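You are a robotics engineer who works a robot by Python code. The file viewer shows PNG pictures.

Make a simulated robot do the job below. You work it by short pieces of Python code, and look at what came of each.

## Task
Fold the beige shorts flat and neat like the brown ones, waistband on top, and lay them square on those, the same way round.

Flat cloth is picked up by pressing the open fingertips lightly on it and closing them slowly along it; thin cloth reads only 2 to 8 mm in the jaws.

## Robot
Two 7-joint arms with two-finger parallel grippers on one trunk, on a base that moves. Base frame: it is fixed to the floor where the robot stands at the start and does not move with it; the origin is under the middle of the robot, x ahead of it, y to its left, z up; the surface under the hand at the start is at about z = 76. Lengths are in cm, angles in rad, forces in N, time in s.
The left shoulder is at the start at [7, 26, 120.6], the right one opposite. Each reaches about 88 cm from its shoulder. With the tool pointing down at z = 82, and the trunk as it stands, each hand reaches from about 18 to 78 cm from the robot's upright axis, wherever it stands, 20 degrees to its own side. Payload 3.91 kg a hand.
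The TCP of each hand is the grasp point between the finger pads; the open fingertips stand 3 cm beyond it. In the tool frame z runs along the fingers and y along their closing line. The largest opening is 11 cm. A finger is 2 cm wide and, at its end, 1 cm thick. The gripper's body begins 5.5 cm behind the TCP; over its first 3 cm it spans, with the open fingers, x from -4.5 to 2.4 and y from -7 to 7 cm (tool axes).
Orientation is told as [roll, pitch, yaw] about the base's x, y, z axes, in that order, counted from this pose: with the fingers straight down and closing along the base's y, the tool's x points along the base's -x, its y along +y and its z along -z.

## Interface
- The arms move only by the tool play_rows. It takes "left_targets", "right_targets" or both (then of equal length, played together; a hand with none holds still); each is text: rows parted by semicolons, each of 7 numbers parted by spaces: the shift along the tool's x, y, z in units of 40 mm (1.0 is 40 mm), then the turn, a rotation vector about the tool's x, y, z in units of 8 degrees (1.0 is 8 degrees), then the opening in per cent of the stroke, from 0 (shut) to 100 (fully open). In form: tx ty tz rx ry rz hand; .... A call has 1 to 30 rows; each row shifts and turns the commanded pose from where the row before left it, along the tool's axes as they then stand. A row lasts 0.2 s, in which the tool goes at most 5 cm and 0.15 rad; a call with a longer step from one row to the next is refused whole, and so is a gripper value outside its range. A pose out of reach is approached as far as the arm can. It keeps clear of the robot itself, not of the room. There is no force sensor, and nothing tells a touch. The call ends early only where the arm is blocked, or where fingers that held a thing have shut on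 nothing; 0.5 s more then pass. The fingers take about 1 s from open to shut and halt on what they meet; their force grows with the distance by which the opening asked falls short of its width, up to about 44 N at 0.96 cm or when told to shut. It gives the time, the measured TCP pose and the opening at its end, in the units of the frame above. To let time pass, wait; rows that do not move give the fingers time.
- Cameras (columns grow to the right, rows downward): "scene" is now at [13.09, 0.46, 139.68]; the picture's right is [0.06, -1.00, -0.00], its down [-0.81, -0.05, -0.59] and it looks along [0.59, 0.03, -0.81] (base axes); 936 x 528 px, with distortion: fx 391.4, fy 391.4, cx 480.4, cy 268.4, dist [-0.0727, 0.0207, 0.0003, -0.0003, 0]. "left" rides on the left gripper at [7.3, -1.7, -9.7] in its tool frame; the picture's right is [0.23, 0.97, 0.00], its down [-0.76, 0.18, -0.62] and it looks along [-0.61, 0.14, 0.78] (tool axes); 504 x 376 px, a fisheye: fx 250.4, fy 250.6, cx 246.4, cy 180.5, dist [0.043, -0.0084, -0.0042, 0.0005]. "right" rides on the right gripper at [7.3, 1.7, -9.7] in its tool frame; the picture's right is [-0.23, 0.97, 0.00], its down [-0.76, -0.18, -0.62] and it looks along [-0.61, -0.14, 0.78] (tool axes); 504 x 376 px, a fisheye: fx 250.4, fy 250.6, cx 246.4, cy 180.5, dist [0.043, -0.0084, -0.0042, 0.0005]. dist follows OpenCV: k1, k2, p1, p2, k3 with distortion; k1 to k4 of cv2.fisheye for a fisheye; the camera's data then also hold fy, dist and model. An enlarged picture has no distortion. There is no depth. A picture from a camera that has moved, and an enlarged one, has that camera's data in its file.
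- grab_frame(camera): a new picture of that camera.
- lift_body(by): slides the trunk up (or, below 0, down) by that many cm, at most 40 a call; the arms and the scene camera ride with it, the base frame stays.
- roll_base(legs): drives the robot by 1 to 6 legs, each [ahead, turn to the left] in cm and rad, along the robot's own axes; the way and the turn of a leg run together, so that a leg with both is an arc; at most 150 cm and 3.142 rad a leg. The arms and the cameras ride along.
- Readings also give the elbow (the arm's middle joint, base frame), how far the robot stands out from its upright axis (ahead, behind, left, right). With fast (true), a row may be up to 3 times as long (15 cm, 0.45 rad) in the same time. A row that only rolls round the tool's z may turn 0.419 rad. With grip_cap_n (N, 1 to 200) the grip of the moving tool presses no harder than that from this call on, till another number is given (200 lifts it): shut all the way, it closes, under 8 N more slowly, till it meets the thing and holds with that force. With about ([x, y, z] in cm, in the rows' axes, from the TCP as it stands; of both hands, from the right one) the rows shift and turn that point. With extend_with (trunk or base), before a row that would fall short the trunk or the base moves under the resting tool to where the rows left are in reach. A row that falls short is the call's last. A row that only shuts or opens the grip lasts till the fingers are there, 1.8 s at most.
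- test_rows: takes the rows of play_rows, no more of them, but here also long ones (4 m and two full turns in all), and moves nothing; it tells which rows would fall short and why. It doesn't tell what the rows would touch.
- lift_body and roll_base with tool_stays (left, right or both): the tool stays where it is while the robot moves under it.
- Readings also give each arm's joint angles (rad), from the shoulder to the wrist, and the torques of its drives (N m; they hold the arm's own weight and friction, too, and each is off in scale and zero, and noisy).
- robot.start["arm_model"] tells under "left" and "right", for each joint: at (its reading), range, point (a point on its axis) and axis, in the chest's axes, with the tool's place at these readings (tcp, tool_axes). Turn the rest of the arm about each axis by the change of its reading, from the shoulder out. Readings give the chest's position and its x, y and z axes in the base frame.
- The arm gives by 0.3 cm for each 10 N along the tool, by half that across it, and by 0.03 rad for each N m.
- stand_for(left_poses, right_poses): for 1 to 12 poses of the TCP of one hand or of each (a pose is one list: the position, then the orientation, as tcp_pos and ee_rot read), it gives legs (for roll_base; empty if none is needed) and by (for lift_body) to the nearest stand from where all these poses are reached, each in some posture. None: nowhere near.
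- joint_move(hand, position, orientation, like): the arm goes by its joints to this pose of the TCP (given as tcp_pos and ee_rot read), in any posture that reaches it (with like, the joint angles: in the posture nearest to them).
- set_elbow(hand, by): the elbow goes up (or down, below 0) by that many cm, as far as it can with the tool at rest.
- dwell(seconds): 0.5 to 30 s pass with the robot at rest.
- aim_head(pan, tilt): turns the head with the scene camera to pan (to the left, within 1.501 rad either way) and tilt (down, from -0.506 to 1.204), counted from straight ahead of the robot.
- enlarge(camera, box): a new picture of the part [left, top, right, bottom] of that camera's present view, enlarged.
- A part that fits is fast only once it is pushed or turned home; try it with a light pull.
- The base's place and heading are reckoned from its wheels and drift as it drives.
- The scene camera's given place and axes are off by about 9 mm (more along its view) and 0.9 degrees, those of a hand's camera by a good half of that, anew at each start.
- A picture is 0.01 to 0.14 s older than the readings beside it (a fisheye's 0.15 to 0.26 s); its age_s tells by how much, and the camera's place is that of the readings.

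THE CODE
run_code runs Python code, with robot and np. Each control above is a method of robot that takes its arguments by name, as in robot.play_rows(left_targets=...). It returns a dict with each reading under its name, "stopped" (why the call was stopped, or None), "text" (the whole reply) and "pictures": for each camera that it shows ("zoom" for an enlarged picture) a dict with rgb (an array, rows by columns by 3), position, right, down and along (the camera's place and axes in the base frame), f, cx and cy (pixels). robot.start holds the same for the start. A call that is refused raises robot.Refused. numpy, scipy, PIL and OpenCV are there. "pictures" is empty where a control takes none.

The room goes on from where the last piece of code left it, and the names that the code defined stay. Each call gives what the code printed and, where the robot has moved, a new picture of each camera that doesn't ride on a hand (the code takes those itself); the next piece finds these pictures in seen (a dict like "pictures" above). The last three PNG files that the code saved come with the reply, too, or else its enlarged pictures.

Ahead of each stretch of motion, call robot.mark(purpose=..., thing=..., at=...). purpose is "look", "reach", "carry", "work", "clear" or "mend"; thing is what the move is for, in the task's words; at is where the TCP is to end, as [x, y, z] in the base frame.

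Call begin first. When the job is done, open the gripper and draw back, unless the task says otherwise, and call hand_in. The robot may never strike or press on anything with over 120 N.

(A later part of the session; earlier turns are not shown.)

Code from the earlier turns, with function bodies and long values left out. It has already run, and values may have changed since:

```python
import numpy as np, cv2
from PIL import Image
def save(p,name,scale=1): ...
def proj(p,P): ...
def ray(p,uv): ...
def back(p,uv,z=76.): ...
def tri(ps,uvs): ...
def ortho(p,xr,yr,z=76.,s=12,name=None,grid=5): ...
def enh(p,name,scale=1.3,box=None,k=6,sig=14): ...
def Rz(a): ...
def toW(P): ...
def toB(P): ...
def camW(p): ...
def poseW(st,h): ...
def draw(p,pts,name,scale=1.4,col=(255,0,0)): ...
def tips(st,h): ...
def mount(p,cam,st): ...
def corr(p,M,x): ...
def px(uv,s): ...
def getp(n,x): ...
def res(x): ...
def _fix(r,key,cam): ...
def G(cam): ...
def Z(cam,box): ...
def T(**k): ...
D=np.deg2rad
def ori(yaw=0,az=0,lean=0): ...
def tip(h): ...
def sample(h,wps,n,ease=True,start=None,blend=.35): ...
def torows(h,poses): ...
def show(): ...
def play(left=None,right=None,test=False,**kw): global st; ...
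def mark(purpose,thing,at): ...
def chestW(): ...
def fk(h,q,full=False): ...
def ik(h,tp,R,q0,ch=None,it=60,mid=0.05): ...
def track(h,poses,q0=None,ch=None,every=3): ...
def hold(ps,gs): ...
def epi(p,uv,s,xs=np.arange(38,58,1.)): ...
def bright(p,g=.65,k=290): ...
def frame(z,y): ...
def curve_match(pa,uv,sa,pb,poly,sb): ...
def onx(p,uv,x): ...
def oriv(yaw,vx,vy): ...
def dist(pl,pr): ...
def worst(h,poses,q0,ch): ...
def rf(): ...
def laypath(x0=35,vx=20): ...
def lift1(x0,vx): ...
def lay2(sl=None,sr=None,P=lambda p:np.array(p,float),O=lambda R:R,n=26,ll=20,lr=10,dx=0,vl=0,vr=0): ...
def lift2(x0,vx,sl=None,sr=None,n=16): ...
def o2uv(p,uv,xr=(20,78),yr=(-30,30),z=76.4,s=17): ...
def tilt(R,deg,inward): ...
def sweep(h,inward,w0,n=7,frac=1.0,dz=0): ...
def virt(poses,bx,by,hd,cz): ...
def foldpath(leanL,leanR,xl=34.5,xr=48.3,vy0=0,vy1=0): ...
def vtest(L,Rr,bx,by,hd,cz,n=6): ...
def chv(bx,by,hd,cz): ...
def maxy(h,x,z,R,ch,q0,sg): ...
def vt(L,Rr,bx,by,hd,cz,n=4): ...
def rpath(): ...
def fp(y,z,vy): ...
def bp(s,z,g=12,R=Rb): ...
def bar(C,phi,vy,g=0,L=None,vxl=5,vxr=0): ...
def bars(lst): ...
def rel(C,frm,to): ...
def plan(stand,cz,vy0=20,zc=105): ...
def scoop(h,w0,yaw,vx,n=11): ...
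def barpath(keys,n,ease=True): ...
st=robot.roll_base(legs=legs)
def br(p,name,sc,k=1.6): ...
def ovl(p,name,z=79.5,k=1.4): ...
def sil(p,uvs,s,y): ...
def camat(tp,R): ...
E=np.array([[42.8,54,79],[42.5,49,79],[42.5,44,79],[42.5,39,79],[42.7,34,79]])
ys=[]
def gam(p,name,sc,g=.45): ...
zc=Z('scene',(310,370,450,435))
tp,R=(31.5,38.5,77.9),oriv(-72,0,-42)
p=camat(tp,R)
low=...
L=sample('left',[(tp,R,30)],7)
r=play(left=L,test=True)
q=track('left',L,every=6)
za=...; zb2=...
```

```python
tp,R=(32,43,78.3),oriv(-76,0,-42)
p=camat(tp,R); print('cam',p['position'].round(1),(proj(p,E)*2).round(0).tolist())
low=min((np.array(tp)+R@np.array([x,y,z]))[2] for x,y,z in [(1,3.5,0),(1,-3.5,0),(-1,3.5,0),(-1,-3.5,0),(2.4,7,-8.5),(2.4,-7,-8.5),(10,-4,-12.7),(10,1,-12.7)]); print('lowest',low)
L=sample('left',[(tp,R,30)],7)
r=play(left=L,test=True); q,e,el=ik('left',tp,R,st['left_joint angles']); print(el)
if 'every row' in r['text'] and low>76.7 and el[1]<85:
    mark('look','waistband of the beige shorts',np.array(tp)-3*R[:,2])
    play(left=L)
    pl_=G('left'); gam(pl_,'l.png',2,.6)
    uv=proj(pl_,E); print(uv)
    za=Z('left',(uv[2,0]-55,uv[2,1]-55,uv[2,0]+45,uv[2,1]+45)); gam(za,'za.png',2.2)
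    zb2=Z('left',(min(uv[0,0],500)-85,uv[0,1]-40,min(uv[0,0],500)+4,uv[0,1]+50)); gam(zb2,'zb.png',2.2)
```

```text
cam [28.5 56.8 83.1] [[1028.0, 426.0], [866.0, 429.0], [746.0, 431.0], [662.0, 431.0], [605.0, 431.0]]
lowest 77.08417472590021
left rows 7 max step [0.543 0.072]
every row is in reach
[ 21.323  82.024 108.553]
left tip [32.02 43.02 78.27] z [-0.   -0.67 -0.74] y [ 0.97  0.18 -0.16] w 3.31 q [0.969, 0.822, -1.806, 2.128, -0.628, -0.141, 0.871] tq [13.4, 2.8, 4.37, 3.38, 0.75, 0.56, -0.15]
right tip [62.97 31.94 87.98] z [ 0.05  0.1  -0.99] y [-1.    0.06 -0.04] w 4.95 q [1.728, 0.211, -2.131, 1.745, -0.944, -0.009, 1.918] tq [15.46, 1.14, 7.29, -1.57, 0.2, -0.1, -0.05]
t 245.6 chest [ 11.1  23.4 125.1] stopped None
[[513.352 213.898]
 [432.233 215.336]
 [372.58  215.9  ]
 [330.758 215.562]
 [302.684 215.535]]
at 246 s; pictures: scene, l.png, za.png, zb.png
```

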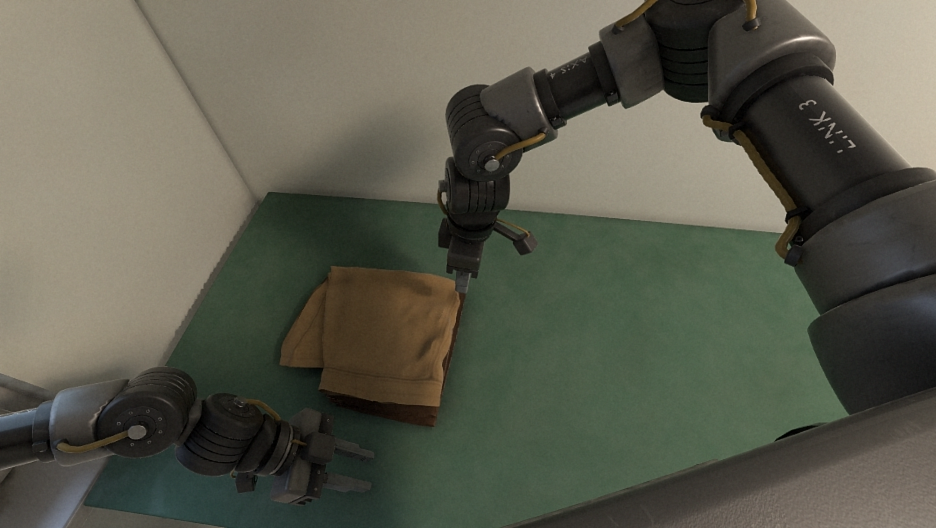

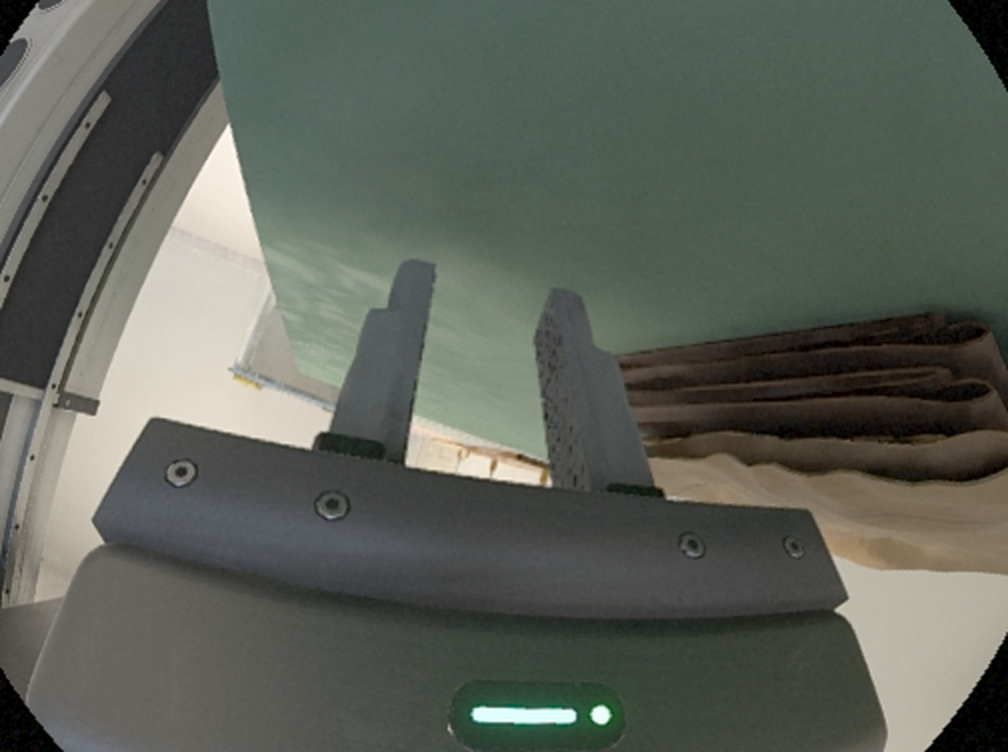

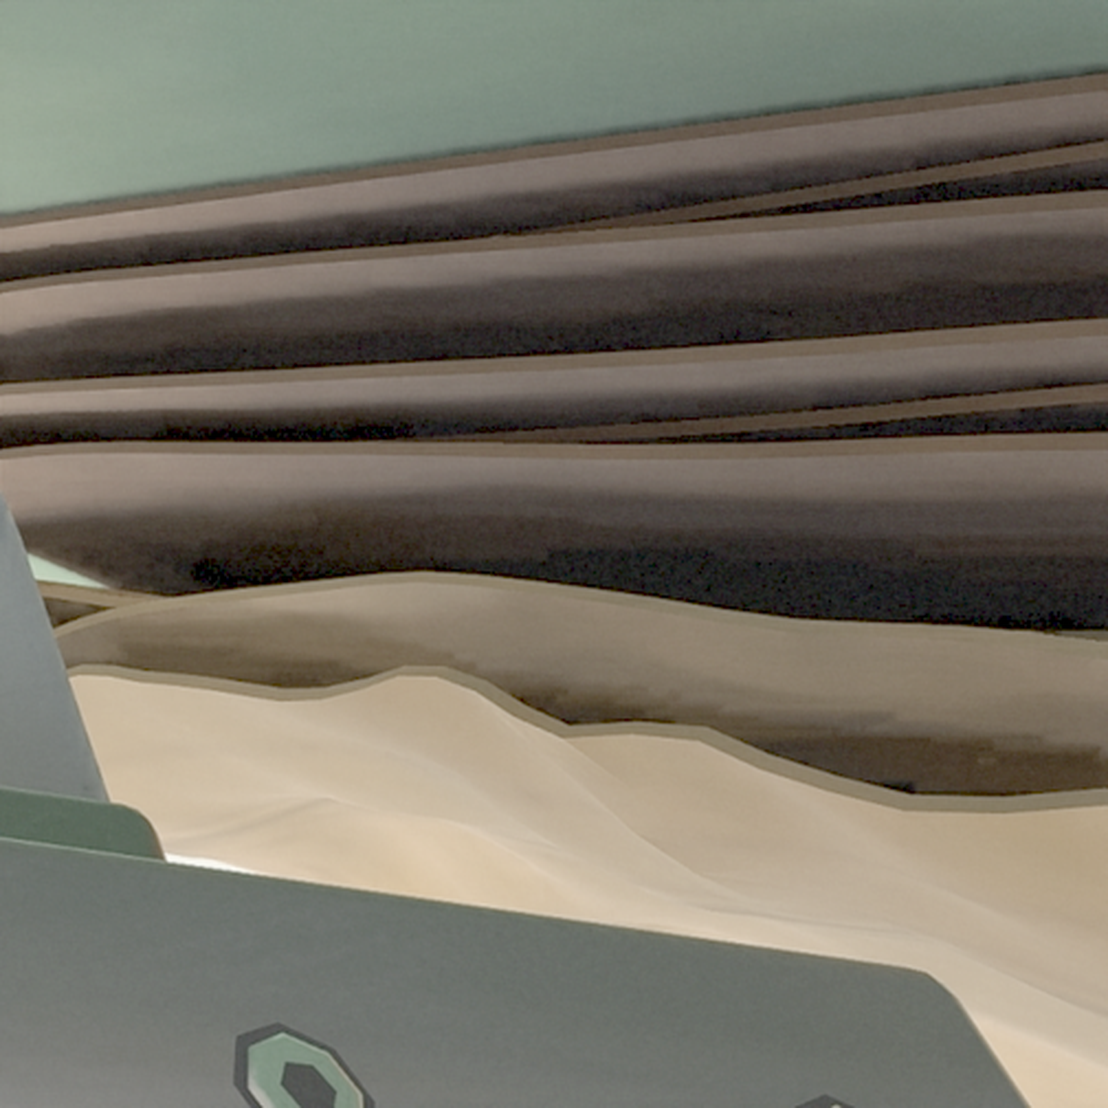

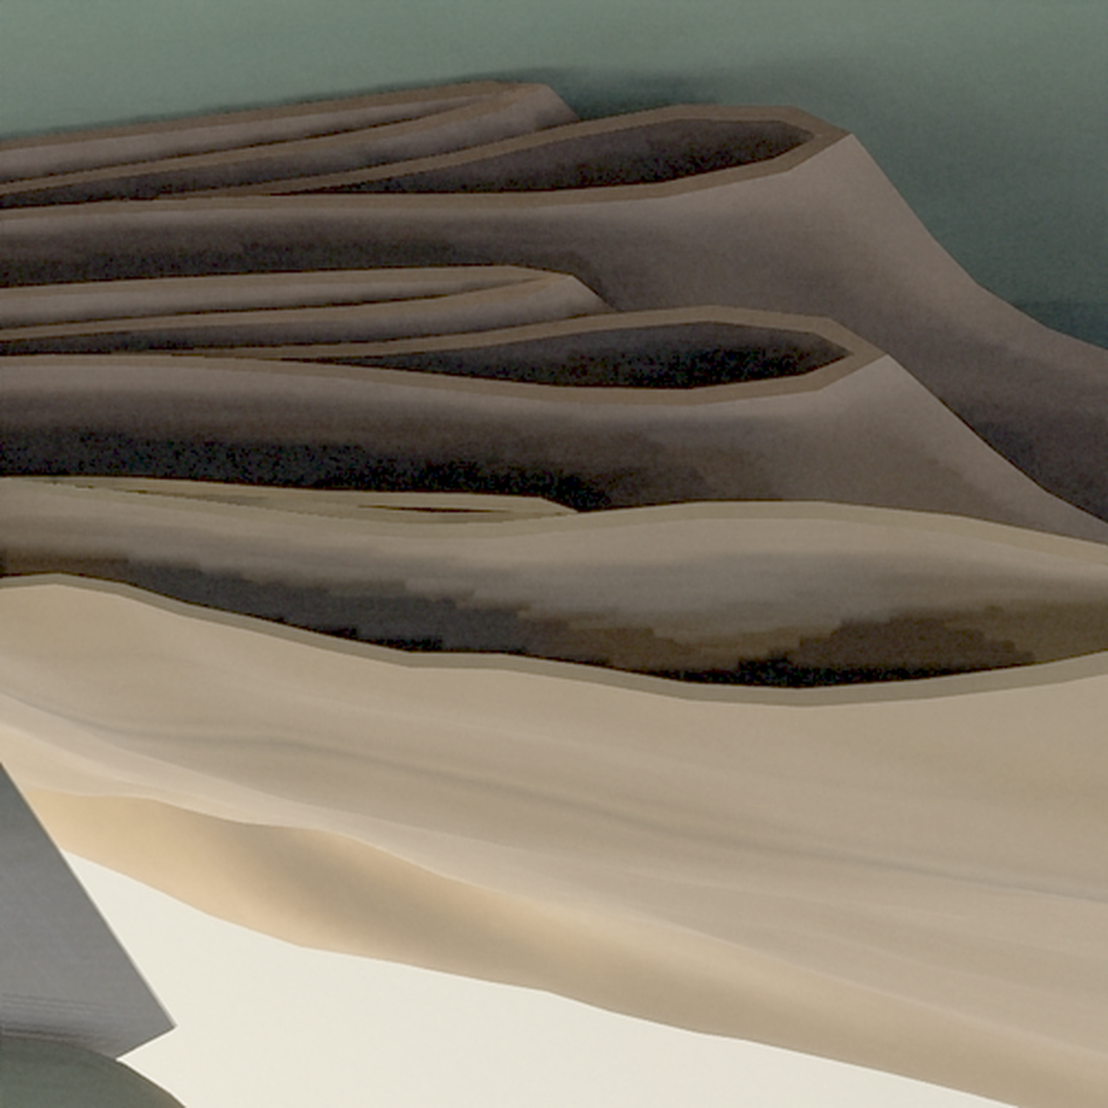

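```python
def atx(p,uv,s,x):
    d=ray(p,px(uv,s)); o=p['position']; return (o+d*((x-o[0])/d[:,0])[:,None]).round(1)
print('roll top if at x=65.5',atx(zb2,[(65,852),(170,892),(300,946),(540,993),(740,1040),(1000,1104)],2.2,65.5).tolist())
print('silhouette right part',atx(za,[(170,857),(245,872)],2.2,53).tolist(),atx(za,[(170,857),(245,872)],2.2,65.5).tolist())
print('upper half lower rim',atx(zb2,[(575,512),(400,528)],2.2,42.6).tolist())
for x in (43,44,45,46): print('lower half corner at x',x,atx(zb2,[(545,499)],2.2,x).tolist())
```

```text
roll top if at x=65.5 [[65.5, 35.1, 82.3], [65.5, 37.3, 82.4], [65.5, 39.6, 82.7], [65.5, 43.0, 82.2], [65.5, 45.3, 82.0], [65.5, 47.7, 81.9]]
silhouette right part [[53.0, 28.3, 81.0], [53.0, 30.0, 81.0]] [[65.5, 13.6, 80.0], [65.5, 16.2, 79.9]]
upper half lower rim [[42.6, 51.7, 79.2], [42.6, 50.7, 79.5]]
lower half corner at x 43 [[43.0, 51.4, 79.0]]
lower half corner at x 44 [[44.0, 51.0, 78.8]]
lower half corner at x 45 [[45.0, 50.6, 78.5]]
lower half corner at x 46 [[46.0, 50.2, 78.2]]
at 246 s; pictures: none, as the robot has not moved
```

```python
L=sample('left',[((31,50,90),oriv(-80,-4,-14),100)],10)
Rg=sample('right',[((54,14,93),Rz(D(-88))@oriv(180,-4,2),100)],10)
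r=play(L,Rg,test=True)
if 'every row' in r['text']:
    mark('clear','folded beige shorts',(54,14,96))
    play(L,Rg)
    ps=G('scene'); zs=Z('scene',(255,255,485,440)); br(zs,'zs.png',1.6,1.3); ovl(zs,'o.png',z=80)
    pr_=G('right'); br(pr_,'r.png',2,1.3)
    print('brown lower waist corner',back(zs,px((1046,762),1.6),76.4).round(1))
```

```text
left rows 10 max step [1.738 0.062]
right rows 10 max step [2.574 0.013]
left hand would fall short: row 10 (row 10: joint 3, 4 at its end (1 is at the shoulder); short by 0.6 cm and 0.017 rad; the last pose is in reach with the trunk moved by 5.0 cm; with extend_with the robot looks for a place from which the rows are in reach)
at 246 s; pictures: scene
```

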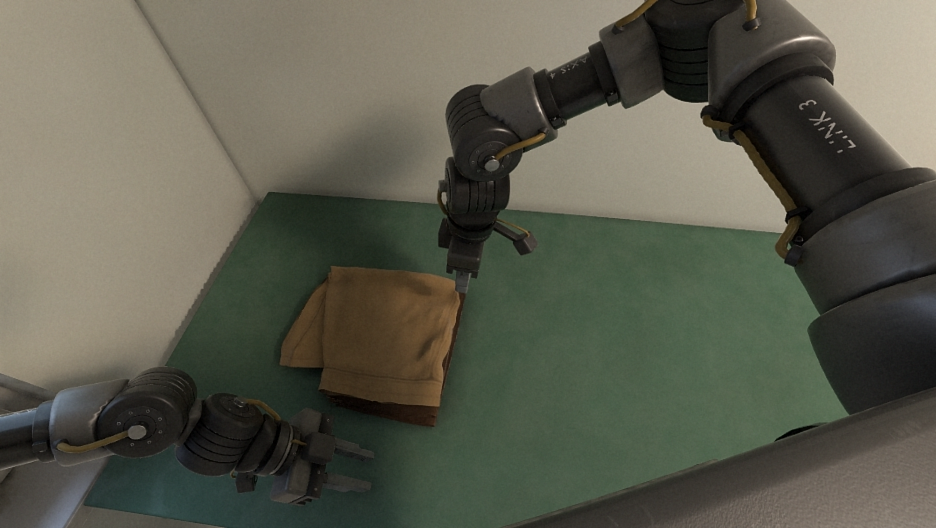

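```python
L=sample('left',[((31,50,89),oriv(-80,-9,-16),100)],10)
r=play(L,Rg,test=True)
if 'every row' in r['text']:
    mark('clear','folded beige shorts',(54,14,96))
    play(L,Rg)
    ps=G('scene'); zs=Z('scene',(255,255,485,440)); br(zs,'zs.png',1.6,1.3); ovl(zs,'o.png',z=80)
    pr_=G('right'); br(pr_,'r.png',2,1.3)
    print('brown lower waist corner',back(zs,px((1046,762),1.6),76.4).round(1))
```

```text
left rows 10 max step [1.622 0.06 ]
right rows 10 max step [2.574 0.013]
every row is in reach
left tip [31.   50.   89.04] z [-0.15 -0.27 -0.95] y [ 0.97  0.15 -0.2 ] w 11.0 q [1.485, 0.667, -1.845, 2.464, -1.162, -0.099, 1.562] tq [15.8, 0.5, 6.36, -0.23, 0.42, 0.42, -0.17]
right tip [53.94 13.98 93.01] z [ 0.03  0.08 -1.  ] y [-1.   -0.03 -0.03] w 11.0 q [1.899, 0.604, -2.192, 2.438, -1.031, -0.197, 2.019] tq [11.95, -1.17, 5.78, -0.51, 0.08, -0.02, 0.02]
t 247.9 chest [ 11.2  23.3 125. ] stopped None
brown lower waist corner [[40.3 34.4 76.4]]
at 248 s; pictures: scene, zs.png, o.png, r.png
```

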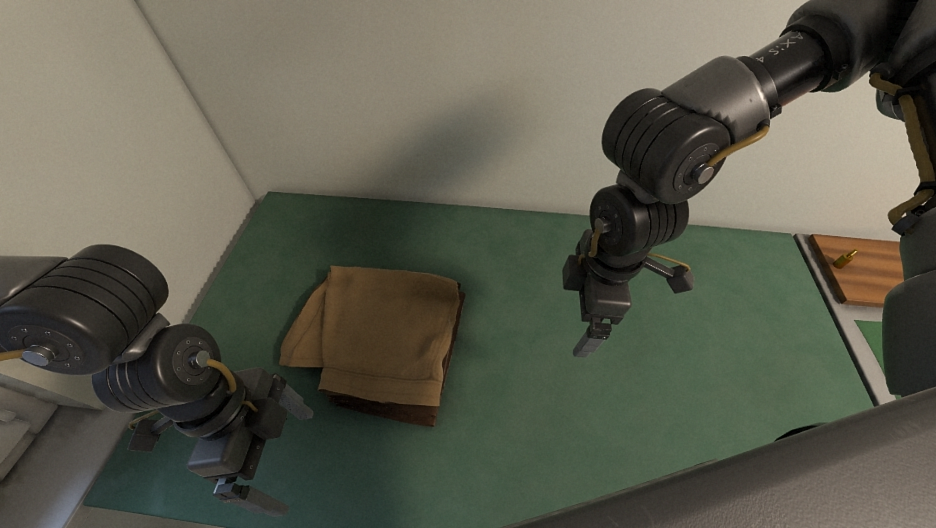

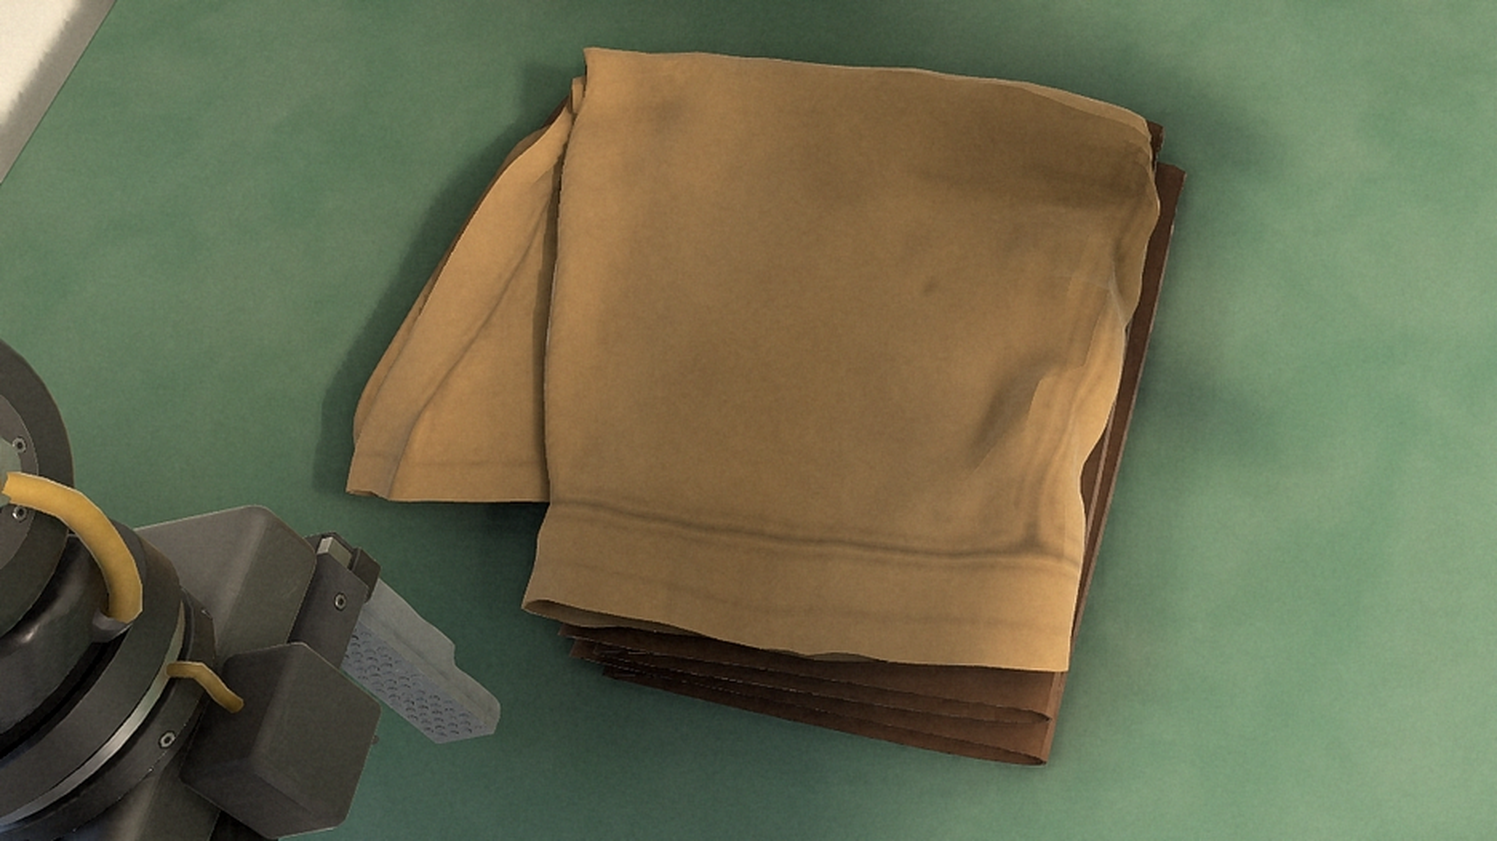

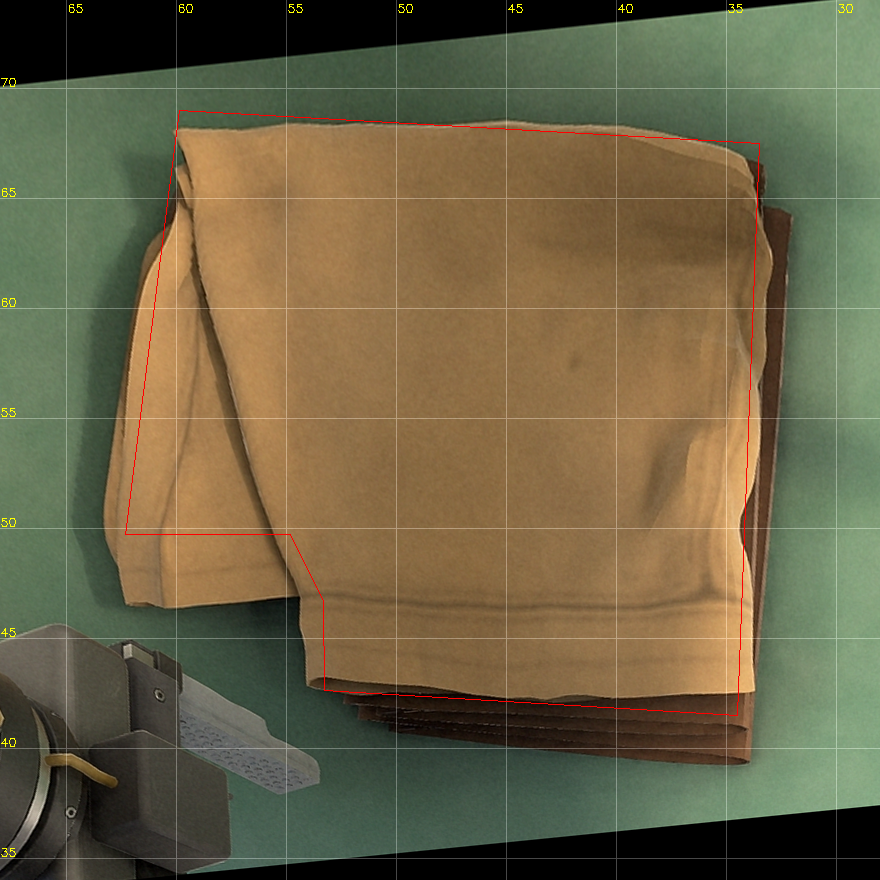

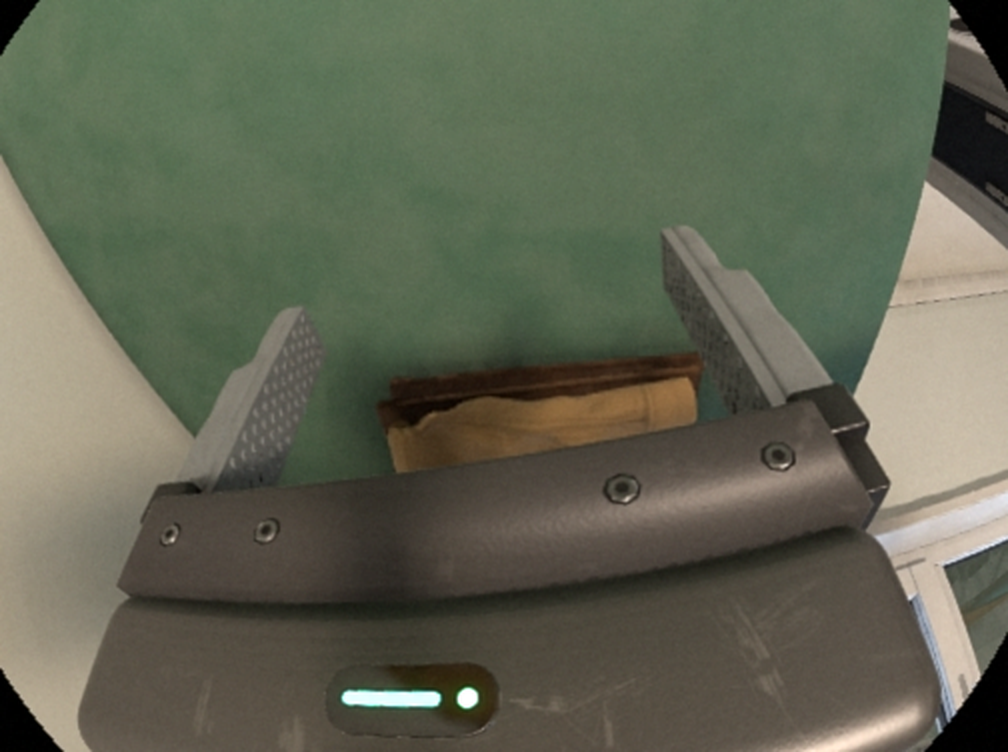

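Request:
hand_in()

```text
Handed in.
```

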